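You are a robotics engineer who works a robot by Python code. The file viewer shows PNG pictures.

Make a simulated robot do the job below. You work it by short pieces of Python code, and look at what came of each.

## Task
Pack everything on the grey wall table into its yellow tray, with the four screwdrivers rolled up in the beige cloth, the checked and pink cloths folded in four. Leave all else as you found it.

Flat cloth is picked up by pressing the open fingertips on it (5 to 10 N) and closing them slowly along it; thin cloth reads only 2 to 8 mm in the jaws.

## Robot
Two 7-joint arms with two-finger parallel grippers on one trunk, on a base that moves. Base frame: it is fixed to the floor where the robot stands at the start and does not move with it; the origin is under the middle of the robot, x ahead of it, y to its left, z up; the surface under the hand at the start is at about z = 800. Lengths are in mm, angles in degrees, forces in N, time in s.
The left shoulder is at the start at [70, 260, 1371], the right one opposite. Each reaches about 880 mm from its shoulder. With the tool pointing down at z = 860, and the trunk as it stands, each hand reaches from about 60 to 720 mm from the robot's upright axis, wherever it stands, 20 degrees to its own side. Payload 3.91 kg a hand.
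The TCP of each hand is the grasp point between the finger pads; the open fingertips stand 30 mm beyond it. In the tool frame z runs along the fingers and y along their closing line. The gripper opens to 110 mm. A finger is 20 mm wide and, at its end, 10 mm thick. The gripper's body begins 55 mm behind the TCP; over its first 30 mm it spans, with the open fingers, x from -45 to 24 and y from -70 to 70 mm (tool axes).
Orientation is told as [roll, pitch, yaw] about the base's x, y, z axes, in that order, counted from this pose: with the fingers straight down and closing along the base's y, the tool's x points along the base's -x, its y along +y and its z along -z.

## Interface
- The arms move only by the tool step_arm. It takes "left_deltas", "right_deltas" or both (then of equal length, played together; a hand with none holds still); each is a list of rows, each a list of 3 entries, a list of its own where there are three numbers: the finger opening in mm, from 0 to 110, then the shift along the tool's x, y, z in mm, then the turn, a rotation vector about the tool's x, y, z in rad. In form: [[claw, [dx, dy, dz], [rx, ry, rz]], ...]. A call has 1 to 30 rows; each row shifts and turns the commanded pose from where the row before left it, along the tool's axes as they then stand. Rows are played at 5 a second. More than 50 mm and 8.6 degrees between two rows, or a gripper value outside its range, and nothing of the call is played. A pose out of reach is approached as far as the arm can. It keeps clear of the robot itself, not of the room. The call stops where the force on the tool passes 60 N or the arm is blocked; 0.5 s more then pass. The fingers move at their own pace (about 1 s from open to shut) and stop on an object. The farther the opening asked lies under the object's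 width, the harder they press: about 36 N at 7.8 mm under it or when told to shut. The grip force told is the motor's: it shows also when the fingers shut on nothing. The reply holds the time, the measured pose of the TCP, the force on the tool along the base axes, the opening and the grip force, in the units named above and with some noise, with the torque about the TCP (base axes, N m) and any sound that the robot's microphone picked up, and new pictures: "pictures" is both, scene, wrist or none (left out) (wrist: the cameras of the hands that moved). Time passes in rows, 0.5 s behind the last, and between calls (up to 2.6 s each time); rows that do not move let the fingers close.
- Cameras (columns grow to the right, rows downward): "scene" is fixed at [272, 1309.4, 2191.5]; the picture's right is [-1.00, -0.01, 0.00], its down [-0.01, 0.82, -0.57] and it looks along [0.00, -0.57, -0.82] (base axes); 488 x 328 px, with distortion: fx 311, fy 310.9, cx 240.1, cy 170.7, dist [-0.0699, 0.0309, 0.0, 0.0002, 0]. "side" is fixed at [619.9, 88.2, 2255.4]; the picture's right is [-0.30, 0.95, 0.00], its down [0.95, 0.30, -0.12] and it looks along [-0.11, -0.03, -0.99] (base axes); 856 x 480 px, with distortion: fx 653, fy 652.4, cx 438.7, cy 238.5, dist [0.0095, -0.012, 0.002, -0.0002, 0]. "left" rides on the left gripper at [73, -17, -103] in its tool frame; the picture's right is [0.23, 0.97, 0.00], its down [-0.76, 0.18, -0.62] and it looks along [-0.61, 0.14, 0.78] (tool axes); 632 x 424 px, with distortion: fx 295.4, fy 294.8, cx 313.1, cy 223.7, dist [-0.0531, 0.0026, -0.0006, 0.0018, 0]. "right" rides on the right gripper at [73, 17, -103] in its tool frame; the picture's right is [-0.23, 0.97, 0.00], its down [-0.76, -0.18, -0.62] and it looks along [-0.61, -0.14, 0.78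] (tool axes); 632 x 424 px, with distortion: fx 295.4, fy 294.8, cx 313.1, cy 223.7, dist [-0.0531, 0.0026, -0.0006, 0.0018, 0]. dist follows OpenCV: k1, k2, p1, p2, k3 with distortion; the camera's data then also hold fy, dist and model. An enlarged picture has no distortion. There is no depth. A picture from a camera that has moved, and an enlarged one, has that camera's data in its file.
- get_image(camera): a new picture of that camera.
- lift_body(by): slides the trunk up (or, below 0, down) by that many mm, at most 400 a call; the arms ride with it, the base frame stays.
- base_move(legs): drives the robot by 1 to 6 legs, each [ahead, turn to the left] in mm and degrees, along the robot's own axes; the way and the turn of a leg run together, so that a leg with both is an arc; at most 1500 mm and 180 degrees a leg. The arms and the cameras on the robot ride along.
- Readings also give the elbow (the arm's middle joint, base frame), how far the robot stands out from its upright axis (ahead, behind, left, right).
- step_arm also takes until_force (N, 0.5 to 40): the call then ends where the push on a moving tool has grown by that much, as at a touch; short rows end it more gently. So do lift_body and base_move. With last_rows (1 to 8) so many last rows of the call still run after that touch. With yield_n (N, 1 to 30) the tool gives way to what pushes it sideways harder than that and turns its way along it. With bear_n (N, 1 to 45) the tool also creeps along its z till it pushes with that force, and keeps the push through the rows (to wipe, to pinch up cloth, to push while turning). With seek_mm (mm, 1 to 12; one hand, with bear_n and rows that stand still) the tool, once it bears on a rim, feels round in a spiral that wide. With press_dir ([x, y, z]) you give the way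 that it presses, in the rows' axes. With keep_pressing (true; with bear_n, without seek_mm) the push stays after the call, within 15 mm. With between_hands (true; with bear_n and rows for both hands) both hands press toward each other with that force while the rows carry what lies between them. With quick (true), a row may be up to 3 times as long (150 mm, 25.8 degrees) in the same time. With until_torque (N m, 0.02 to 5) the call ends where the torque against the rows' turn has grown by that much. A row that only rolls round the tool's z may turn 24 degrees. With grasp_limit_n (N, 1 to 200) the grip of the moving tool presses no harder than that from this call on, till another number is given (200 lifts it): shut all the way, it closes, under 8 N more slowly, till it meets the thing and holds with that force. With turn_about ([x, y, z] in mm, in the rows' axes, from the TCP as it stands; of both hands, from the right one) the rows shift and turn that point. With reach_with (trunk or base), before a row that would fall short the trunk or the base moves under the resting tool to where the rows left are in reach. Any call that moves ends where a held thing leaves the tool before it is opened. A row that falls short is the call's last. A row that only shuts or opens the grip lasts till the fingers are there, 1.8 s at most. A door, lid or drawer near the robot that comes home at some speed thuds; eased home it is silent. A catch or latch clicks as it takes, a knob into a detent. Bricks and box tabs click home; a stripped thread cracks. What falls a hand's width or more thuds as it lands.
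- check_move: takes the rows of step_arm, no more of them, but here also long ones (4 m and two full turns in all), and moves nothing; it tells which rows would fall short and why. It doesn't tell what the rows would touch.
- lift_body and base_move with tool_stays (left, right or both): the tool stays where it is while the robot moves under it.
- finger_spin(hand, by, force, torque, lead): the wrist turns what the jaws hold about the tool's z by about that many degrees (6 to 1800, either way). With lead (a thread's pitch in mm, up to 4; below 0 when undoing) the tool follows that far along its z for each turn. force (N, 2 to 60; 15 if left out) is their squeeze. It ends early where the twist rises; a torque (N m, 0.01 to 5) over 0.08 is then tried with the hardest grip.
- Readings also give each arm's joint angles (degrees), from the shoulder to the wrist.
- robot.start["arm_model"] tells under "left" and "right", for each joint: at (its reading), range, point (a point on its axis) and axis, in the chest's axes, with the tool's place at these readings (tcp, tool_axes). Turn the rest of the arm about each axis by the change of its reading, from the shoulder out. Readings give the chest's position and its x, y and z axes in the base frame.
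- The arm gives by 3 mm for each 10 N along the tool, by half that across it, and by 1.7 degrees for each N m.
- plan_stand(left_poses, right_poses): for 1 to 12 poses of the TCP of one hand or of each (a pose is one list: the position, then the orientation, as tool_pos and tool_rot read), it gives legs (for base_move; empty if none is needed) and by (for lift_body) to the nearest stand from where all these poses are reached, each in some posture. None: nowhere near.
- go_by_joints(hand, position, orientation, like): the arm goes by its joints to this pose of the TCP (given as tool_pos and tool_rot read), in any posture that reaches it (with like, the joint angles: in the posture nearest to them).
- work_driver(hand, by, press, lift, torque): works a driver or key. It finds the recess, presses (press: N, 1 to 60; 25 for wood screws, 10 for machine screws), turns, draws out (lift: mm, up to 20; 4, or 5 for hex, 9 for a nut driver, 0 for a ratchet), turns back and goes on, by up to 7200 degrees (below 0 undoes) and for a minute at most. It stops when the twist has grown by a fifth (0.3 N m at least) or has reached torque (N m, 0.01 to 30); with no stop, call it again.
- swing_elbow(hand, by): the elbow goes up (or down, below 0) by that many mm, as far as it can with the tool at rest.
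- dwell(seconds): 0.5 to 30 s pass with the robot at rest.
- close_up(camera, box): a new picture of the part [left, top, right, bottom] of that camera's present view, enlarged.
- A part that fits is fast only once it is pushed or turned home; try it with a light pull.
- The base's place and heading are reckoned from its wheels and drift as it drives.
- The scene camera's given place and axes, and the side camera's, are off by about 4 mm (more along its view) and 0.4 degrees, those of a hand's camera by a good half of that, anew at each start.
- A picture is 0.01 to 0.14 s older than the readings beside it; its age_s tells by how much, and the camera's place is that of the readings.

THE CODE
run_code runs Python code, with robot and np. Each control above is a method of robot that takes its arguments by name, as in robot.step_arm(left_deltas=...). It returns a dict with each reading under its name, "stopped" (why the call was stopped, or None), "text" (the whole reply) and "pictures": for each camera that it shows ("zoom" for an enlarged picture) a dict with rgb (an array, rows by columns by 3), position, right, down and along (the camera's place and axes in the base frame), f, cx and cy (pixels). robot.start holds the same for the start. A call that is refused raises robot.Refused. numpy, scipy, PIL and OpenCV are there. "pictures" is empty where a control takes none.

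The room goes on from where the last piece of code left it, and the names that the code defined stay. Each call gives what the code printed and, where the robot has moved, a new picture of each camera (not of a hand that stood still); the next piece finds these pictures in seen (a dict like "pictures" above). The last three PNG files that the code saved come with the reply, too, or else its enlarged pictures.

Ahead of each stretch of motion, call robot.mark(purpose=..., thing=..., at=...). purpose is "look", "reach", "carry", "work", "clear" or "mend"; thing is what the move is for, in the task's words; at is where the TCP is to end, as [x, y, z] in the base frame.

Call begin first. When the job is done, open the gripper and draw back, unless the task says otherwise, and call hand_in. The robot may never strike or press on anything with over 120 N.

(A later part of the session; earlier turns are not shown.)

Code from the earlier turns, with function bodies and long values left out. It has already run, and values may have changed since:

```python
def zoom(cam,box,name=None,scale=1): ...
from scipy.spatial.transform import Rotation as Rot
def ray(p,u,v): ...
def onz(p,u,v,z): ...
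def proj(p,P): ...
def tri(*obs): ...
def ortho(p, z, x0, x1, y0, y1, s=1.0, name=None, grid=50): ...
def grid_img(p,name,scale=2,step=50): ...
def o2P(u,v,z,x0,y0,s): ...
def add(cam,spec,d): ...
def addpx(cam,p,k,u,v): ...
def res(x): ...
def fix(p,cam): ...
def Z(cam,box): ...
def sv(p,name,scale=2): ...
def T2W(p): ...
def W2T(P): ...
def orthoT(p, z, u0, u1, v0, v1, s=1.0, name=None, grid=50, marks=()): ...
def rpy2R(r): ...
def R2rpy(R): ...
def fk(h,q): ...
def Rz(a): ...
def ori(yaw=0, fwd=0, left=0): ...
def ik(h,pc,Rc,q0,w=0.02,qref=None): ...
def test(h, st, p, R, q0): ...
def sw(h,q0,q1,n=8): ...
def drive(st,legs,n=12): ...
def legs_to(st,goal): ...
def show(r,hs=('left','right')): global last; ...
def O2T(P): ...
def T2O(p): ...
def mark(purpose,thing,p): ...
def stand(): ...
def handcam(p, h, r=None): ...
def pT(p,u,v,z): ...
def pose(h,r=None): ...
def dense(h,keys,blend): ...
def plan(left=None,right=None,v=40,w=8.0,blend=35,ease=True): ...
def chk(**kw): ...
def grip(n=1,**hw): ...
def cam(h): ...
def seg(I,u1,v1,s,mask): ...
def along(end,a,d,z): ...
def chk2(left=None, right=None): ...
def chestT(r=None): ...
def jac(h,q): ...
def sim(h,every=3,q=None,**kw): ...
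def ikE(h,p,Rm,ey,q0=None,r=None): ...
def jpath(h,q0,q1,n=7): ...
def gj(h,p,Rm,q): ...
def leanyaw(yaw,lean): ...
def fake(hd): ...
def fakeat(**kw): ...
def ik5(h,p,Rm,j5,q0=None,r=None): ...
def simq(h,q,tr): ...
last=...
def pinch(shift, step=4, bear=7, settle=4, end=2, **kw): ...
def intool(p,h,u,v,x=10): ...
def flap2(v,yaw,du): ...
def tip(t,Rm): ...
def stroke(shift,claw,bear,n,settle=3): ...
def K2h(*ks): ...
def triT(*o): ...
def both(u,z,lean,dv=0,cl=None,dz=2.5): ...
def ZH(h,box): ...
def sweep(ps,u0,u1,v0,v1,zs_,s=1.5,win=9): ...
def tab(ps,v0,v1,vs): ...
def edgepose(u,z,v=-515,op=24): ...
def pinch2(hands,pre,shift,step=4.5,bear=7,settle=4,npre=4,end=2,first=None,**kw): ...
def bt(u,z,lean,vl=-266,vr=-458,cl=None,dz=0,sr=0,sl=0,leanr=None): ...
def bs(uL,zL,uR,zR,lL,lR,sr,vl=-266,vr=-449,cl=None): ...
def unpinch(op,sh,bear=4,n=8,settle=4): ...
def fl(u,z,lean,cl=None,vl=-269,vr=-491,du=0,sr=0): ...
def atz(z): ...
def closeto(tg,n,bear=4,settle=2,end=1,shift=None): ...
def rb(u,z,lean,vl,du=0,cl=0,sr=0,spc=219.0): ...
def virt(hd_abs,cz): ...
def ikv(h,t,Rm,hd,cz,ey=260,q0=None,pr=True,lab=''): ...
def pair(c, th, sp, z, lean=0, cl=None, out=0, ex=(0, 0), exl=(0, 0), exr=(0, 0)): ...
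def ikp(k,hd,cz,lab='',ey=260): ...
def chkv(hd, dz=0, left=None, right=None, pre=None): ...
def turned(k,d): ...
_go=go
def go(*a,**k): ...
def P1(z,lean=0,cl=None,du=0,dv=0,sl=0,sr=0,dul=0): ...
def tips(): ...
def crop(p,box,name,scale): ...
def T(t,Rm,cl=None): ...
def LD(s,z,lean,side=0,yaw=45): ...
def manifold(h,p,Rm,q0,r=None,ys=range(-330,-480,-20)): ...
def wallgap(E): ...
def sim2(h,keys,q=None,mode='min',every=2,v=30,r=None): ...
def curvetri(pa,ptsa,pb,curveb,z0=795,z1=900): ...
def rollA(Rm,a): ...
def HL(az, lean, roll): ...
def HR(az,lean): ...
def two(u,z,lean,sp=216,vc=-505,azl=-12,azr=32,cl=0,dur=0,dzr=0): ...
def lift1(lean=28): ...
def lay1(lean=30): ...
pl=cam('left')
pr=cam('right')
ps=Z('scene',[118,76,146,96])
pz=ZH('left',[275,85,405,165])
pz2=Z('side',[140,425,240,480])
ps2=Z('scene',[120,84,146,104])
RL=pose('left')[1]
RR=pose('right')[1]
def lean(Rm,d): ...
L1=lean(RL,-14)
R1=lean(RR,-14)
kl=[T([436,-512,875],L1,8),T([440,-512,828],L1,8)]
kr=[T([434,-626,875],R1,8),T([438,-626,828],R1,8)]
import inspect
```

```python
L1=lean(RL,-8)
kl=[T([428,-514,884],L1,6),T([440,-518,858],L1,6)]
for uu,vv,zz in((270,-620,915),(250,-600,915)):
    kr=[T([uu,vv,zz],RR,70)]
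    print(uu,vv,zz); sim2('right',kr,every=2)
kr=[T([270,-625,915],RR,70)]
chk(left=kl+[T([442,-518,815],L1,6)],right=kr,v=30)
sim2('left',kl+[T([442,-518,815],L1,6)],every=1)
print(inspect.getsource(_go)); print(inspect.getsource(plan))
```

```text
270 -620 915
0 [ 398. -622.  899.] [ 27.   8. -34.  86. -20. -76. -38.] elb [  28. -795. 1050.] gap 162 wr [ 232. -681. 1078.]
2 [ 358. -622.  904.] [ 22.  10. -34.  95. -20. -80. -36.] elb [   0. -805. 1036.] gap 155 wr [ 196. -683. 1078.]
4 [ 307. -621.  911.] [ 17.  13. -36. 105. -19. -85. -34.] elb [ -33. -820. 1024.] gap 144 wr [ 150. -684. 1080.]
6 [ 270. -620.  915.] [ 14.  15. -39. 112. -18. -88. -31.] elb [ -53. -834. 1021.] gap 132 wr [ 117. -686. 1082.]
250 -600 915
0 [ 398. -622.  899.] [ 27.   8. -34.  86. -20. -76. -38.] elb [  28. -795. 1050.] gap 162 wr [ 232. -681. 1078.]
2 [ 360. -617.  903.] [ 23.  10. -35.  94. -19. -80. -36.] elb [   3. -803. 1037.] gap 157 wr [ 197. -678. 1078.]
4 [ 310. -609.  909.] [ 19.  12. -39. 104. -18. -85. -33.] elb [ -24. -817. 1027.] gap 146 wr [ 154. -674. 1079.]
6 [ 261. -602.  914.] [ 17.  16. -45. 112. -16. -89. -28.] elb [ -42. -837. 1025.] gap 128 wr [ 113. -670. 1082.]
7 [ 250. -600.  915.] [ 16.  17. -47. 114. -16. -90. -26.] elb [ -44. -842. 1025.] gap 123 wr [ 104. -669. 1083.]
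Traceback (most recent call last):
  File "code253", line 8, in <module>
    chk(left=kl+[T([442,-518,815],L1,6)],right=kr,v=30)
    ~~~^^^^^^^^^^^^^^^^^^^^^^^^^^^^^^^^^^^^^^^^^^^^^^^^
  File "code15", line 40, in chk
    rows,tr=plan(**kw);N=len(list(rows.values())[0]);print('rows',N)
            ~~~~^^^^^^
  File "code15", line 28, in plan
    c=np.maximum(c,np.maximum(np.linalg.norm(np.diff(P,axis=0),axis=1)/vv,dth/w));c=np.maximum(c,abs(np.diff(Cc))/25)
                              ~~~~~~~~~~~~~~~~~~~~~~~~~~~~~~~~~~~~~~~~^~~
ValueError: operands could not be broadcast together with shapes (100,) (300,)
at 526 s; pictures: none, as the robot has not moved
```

```python
kr=[T([335,-623,910],RR,45),T([280,-624,915],RR,70)]
chk(left=kl,right=kr,v=30)
chk(left=kl+[T([442,-518,815],L1,6)],v=30)
mark('reach','pink cloth',kl[-1][0])
r=go(left=kl,right=kr,v=28)
print(tips())
mark('work','pink cloth',T([442,-518,822],L1)[0])
r=go(left=[T([442,-518,815],L1,6)],v=5,ease=False,until_force=6)
print(tips())
pl=cam('left'); sv(pl,'a.png',2)
ps2=Z('scene',[118,80,146,102]); sv(ps2,'c.png',2)
```

```text
rows 5
every row is in reach
rows 5
every row is in reach
t 528.0 stopped None base [345.0, -418.3, 10.8] chestz 1373.6
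  left T [ 427.8 -519.4  885.6] rot [23.8, 0.2, -77.2] F [-0.4, 0.3, 0.3] w 6.5 g 0.0 elb [ 147. -319. 1154.] q [ 51.  -8. -55.  40. -34. -58.  -5.]
  right T [ 263.8 -623.5  941.2] rot [-32.4, -0.1, 102.7] F [0.4, 0.2, -0.3] w 70.0 g 0.1 elb [ -51. -830. 1021.] q [ 14.  14. -37. 111. -20. -87. -32.]
  > left joints allow a turn about the tool's z of: [250.0, -100.0]
  > right joints allow a turn about the tool's z of: [280.0, -190.0]
  > stops so far: 1
  rows 6 err {'left': array([ 0. , -1.3,  0.2]), 'right': array([-0.3,  0.4,  0.8])}
[array([ 439.92625732, -519.30336819,  858.15137719]), array([ 279.83406538, -623.49802323,  915.87020081])]
t 530.5 stopped stopped in row 9 (left hand): the force on the tool changed by as much as was asked; the commanded pose now lies on the row's line, as far along as the tool got base [345.0, -418.3, 10.8] chestz 1373.6
  left T [ 429.3 -519.   850.8] rot [23.9, 0.2, -77.1] F [-0.7, 0.7, 4.5] w 6.5 g 0.0 elb [ 143. -345. 1159.] q [ 51. -12. -58.  27. -26. -50. -10.]
  > left joints allow a turn about the tool's z of: [190.0, -80.0]
  > stops so far: 1
  > stopped in row 9 (left hand): the force on the tool changed by as much as was asked; the commanded pose now lies on the row's line, as far along as the tool got
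  rows 9 err {'left': array([-0.5, -1. ,  8.4])}
[array([ 441.49343718, -518.90655454,  823.37254844]), array([ 279.87764553, -623.10774654,  915.84218363])]
at 530 s; pictures: scene, right, left, side, a.png, c.png
```

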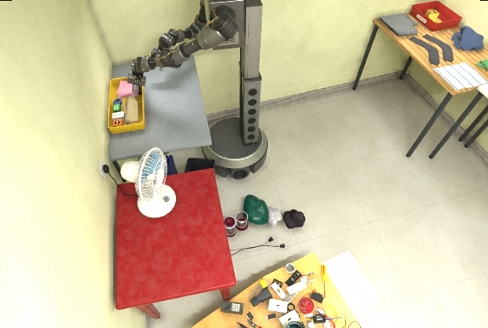

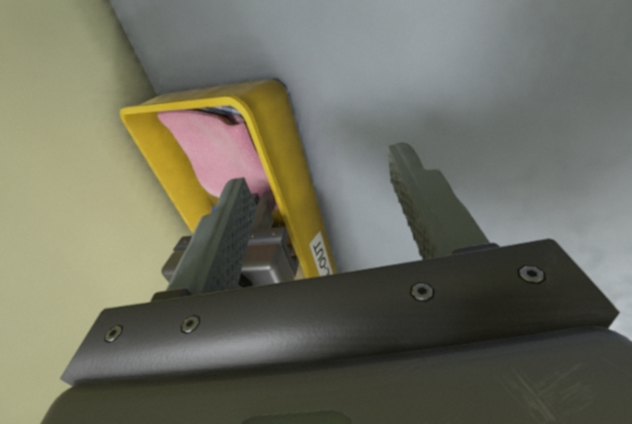

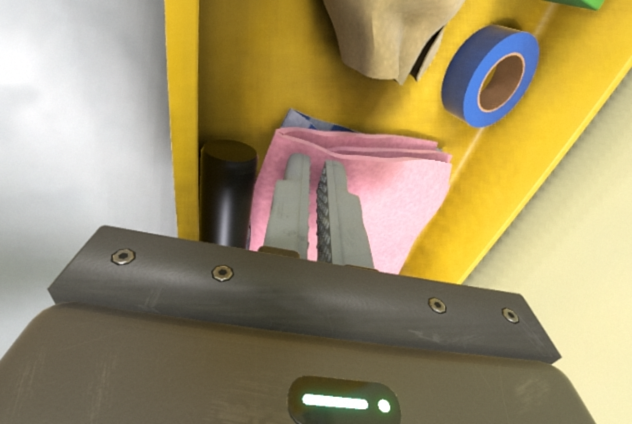

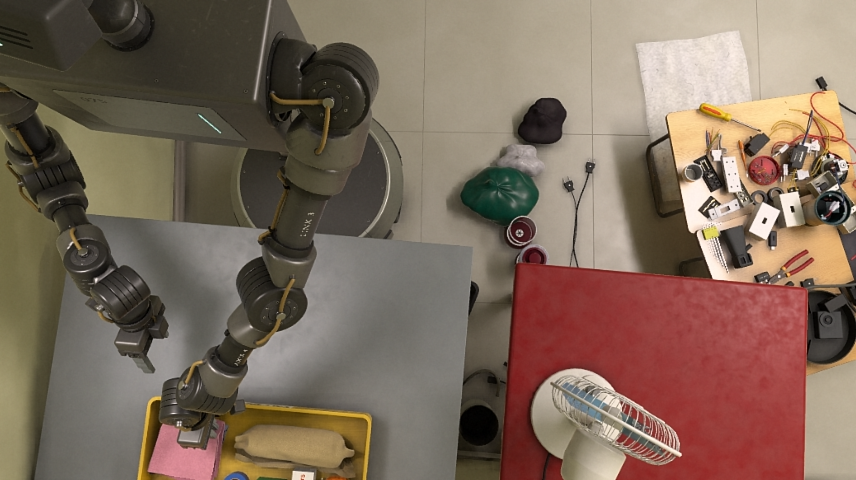

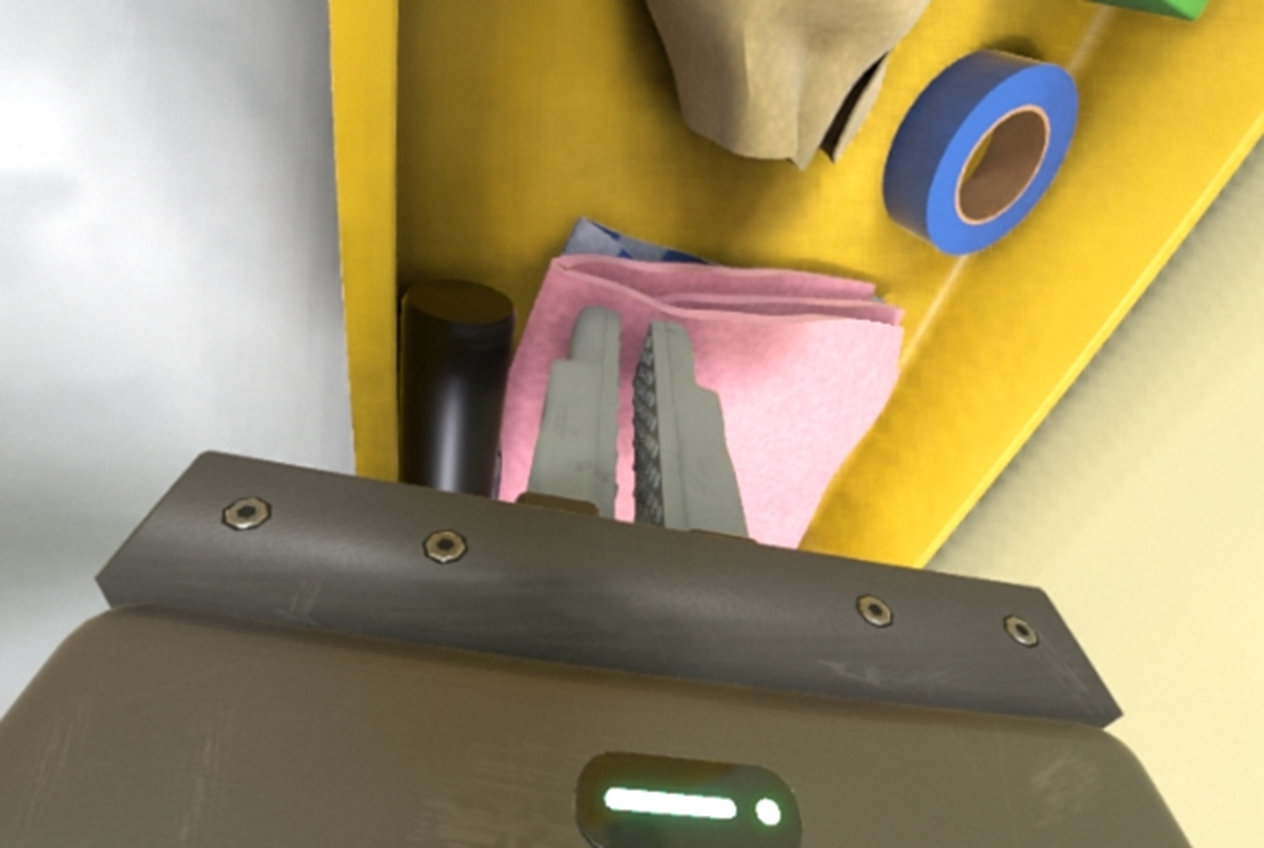

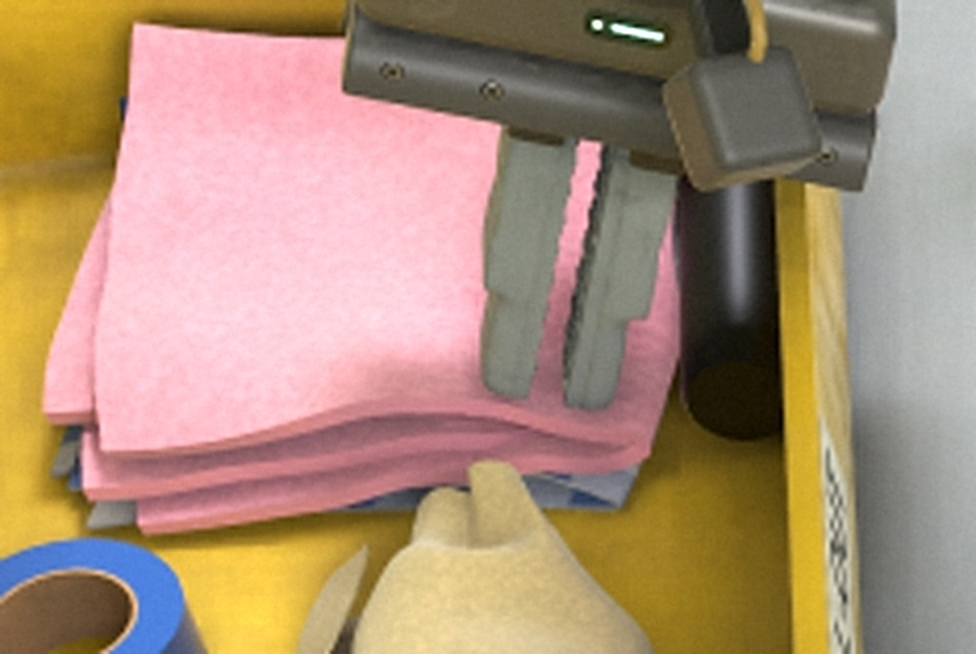

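```python
kl=[T([432,-518,895],L1,6),T([270,-400,920],RL,70)]
chk(left=kl,v=30)
mark('clear','pink cloth',kl[-1][0])
r=go(left=kl,v=30)
print(tips())
p1=Z('scene',[100,66,160,135]); p2=Z('side',[130,380,390,480]); p3=Z('scene',[116,78,146,102])
sv(p1,'a.png',2); sv(p2,'b.png',1.3); sv(p3,'c.png',2)
```

```text
rows 10
every row is in reach
t 533.2 stopped None base [345.0, -418.3, 10.8] chestz 1373.6
  left T [ 253.8 -398.6  943.8] rot [32.5, 0.1, -77.4] F [-0.5, 0.6, 0.4] w 69.7 g 0.1 elb [ -24. -207. 1016.] q [ 15.   6. -27. 109. -66. -94.   5.]
  > left joints allow a turn about the tool's z of: [180.0, -250.0]
  > stops so far: 1
  rows 10 err {'left': array([-0.3,  1.5, -1.6])}
[array([ 269.92476373, -398.55279958,  918.49829516]), array([ 279.85569214, -623.20530703,  915.74218363])]
at 533 s; pictures: scene, left, side, a.png, b.png, c.png
```

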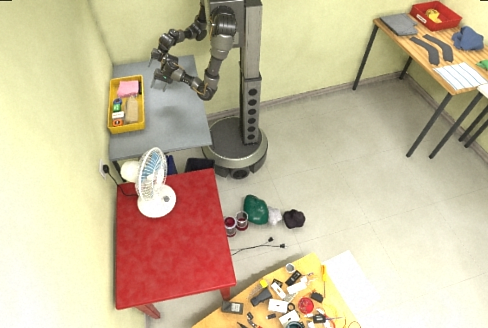

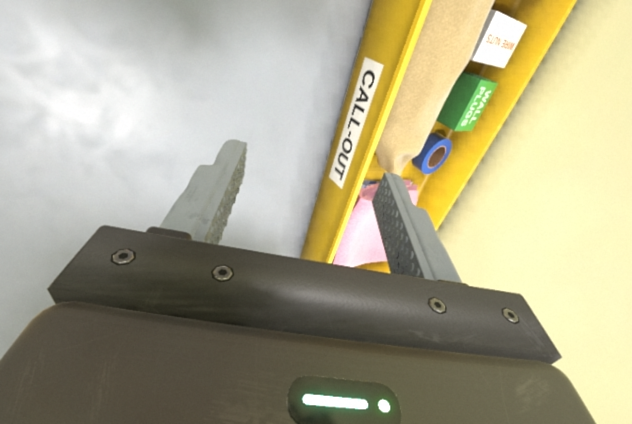

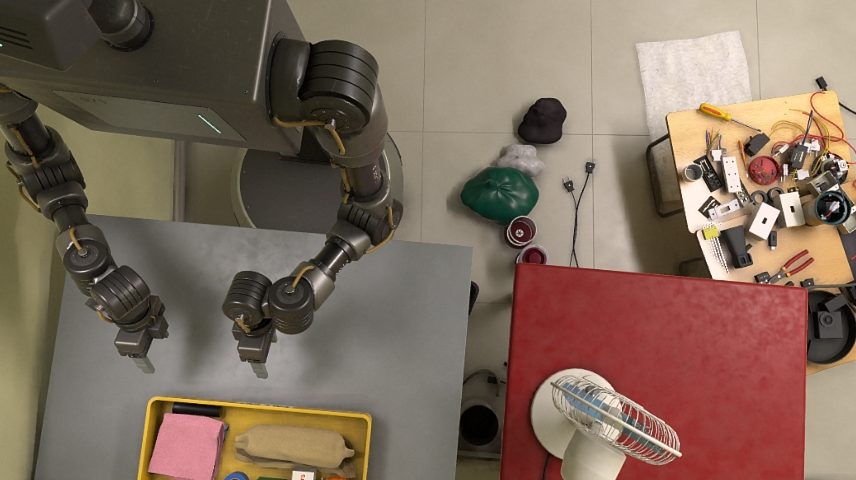

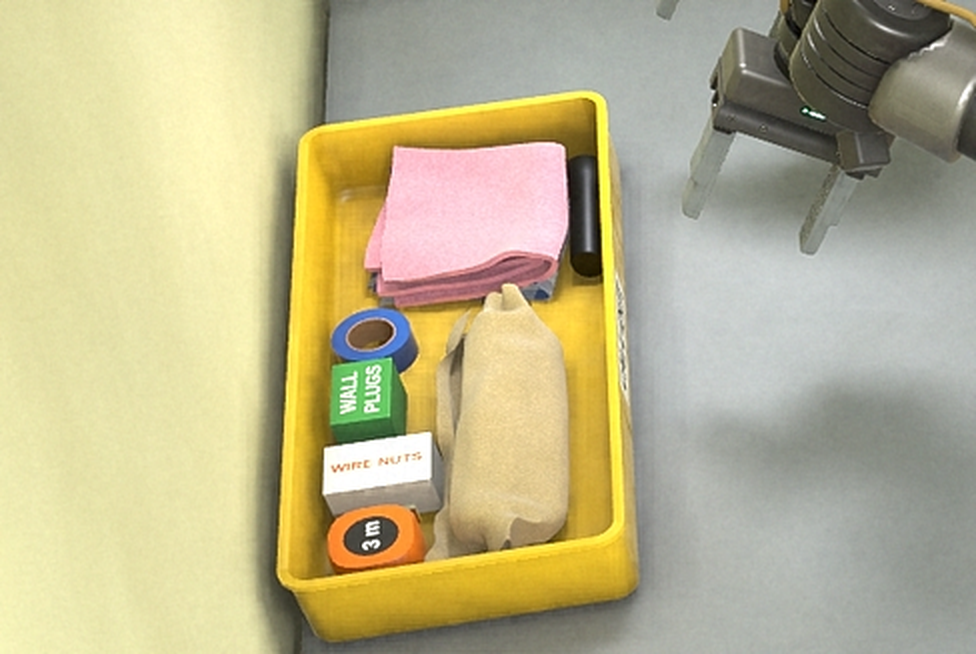

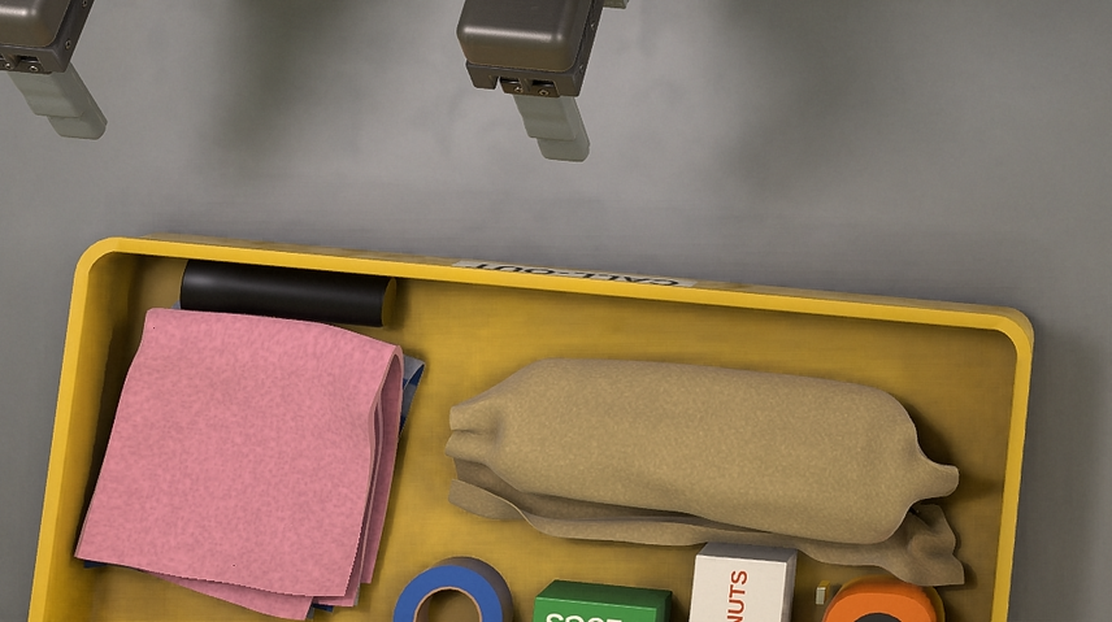

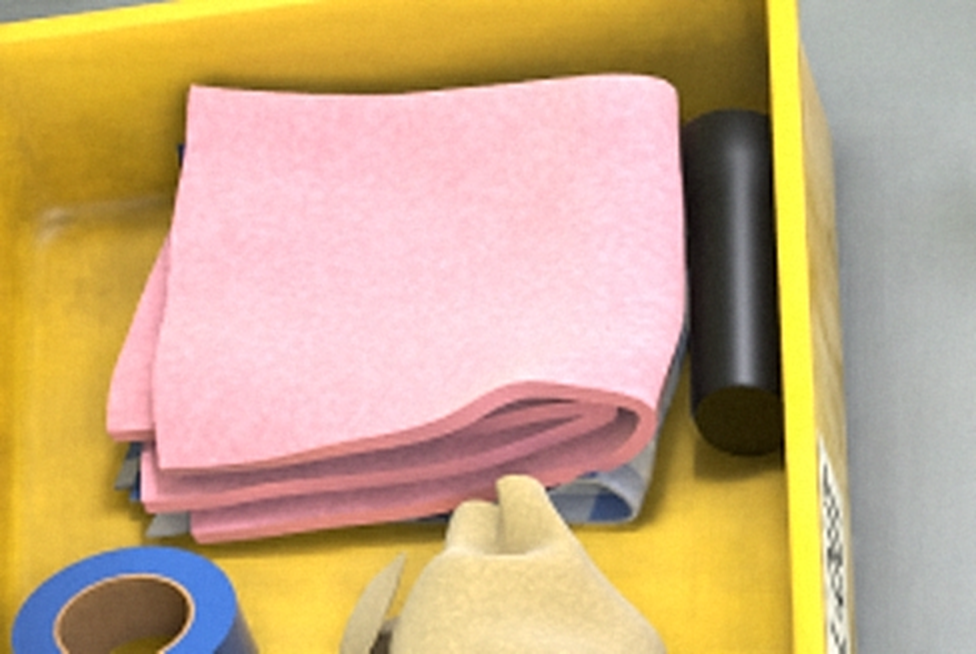

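```python
from PIL import Image
s0=robot.start['pictures']
a=robot.get_image(camera='scene')['pictures']['scene']['rgb']; b=robot.get_image(camera='side')['pictures']['side']['rgb']
Image.fromarray(np.hstack([s0['scene']['rgb'],a]).astype('uint8')).resize((1952,656),Image.LANCZOS).save('a.png')
Image.fromarray(np.vstack([s0['side']['rgb'],b]).astype('uint8')).save('b.png')
p=Z('scene',[100,50,220,170]); sv(p,'c.png',2)
```

```text
at 533 s; pictures: a.png, b.png, c.png
```

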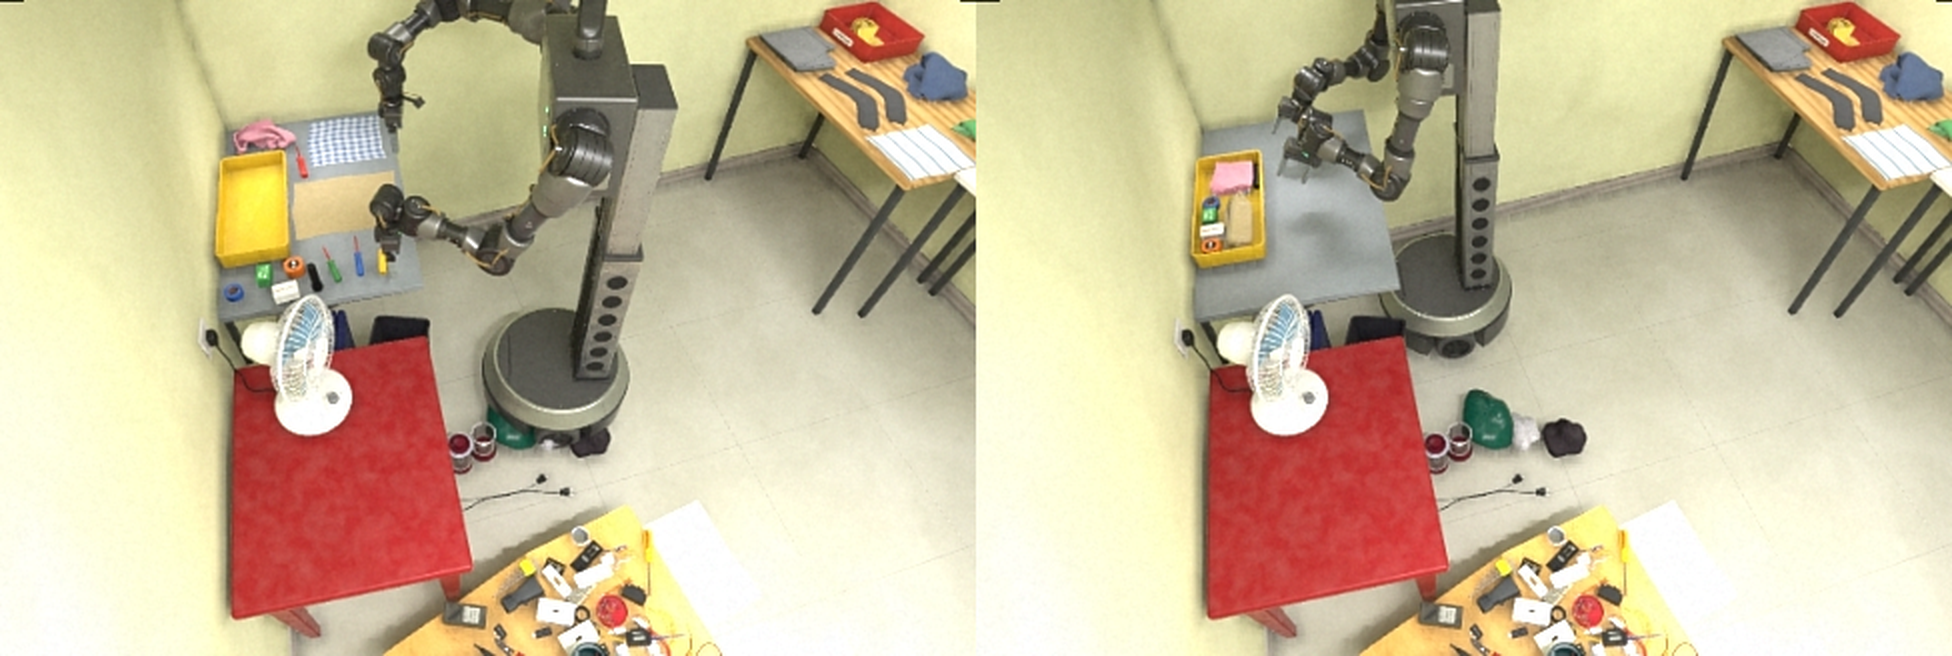

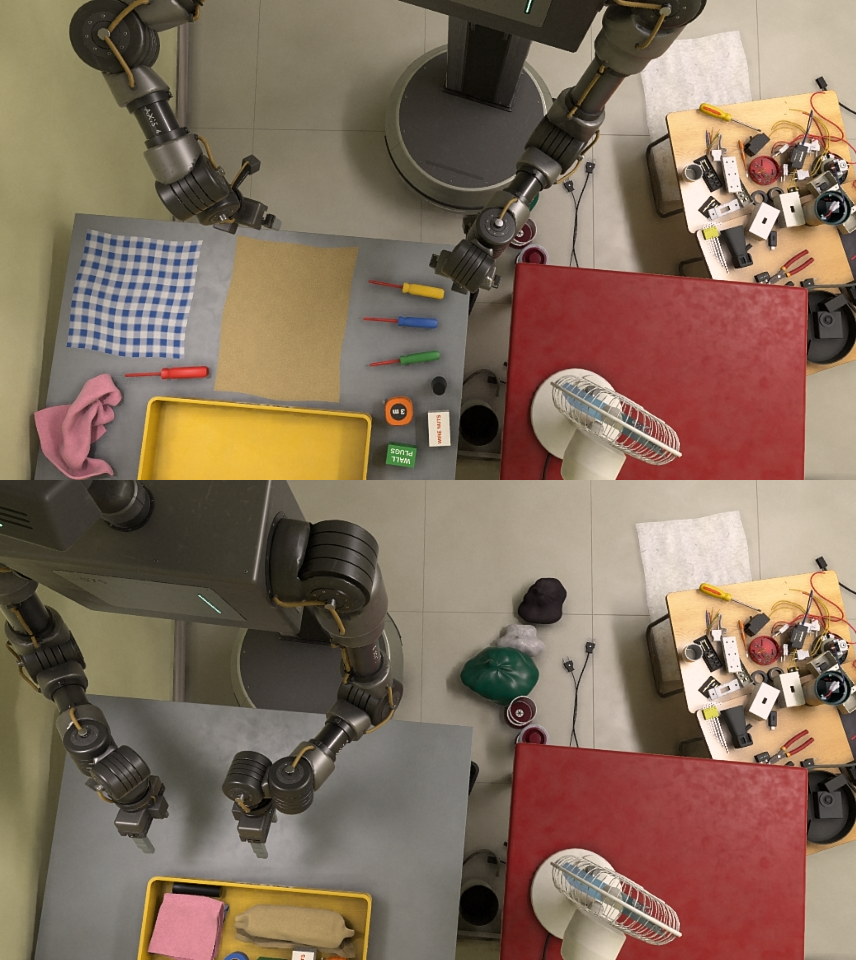

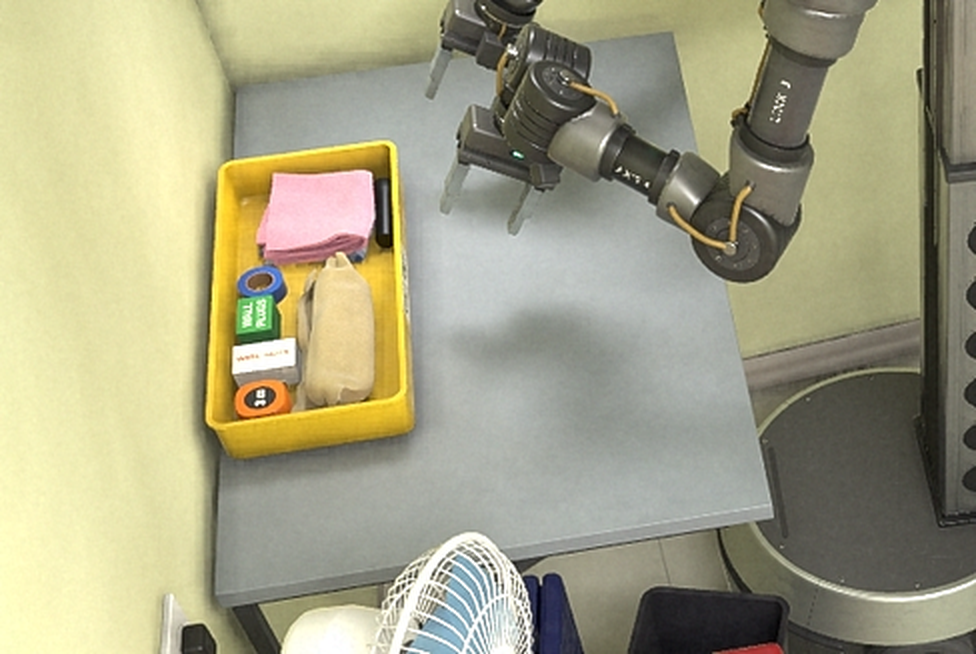

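Request:
hand_in()

```text
Handed in.
```

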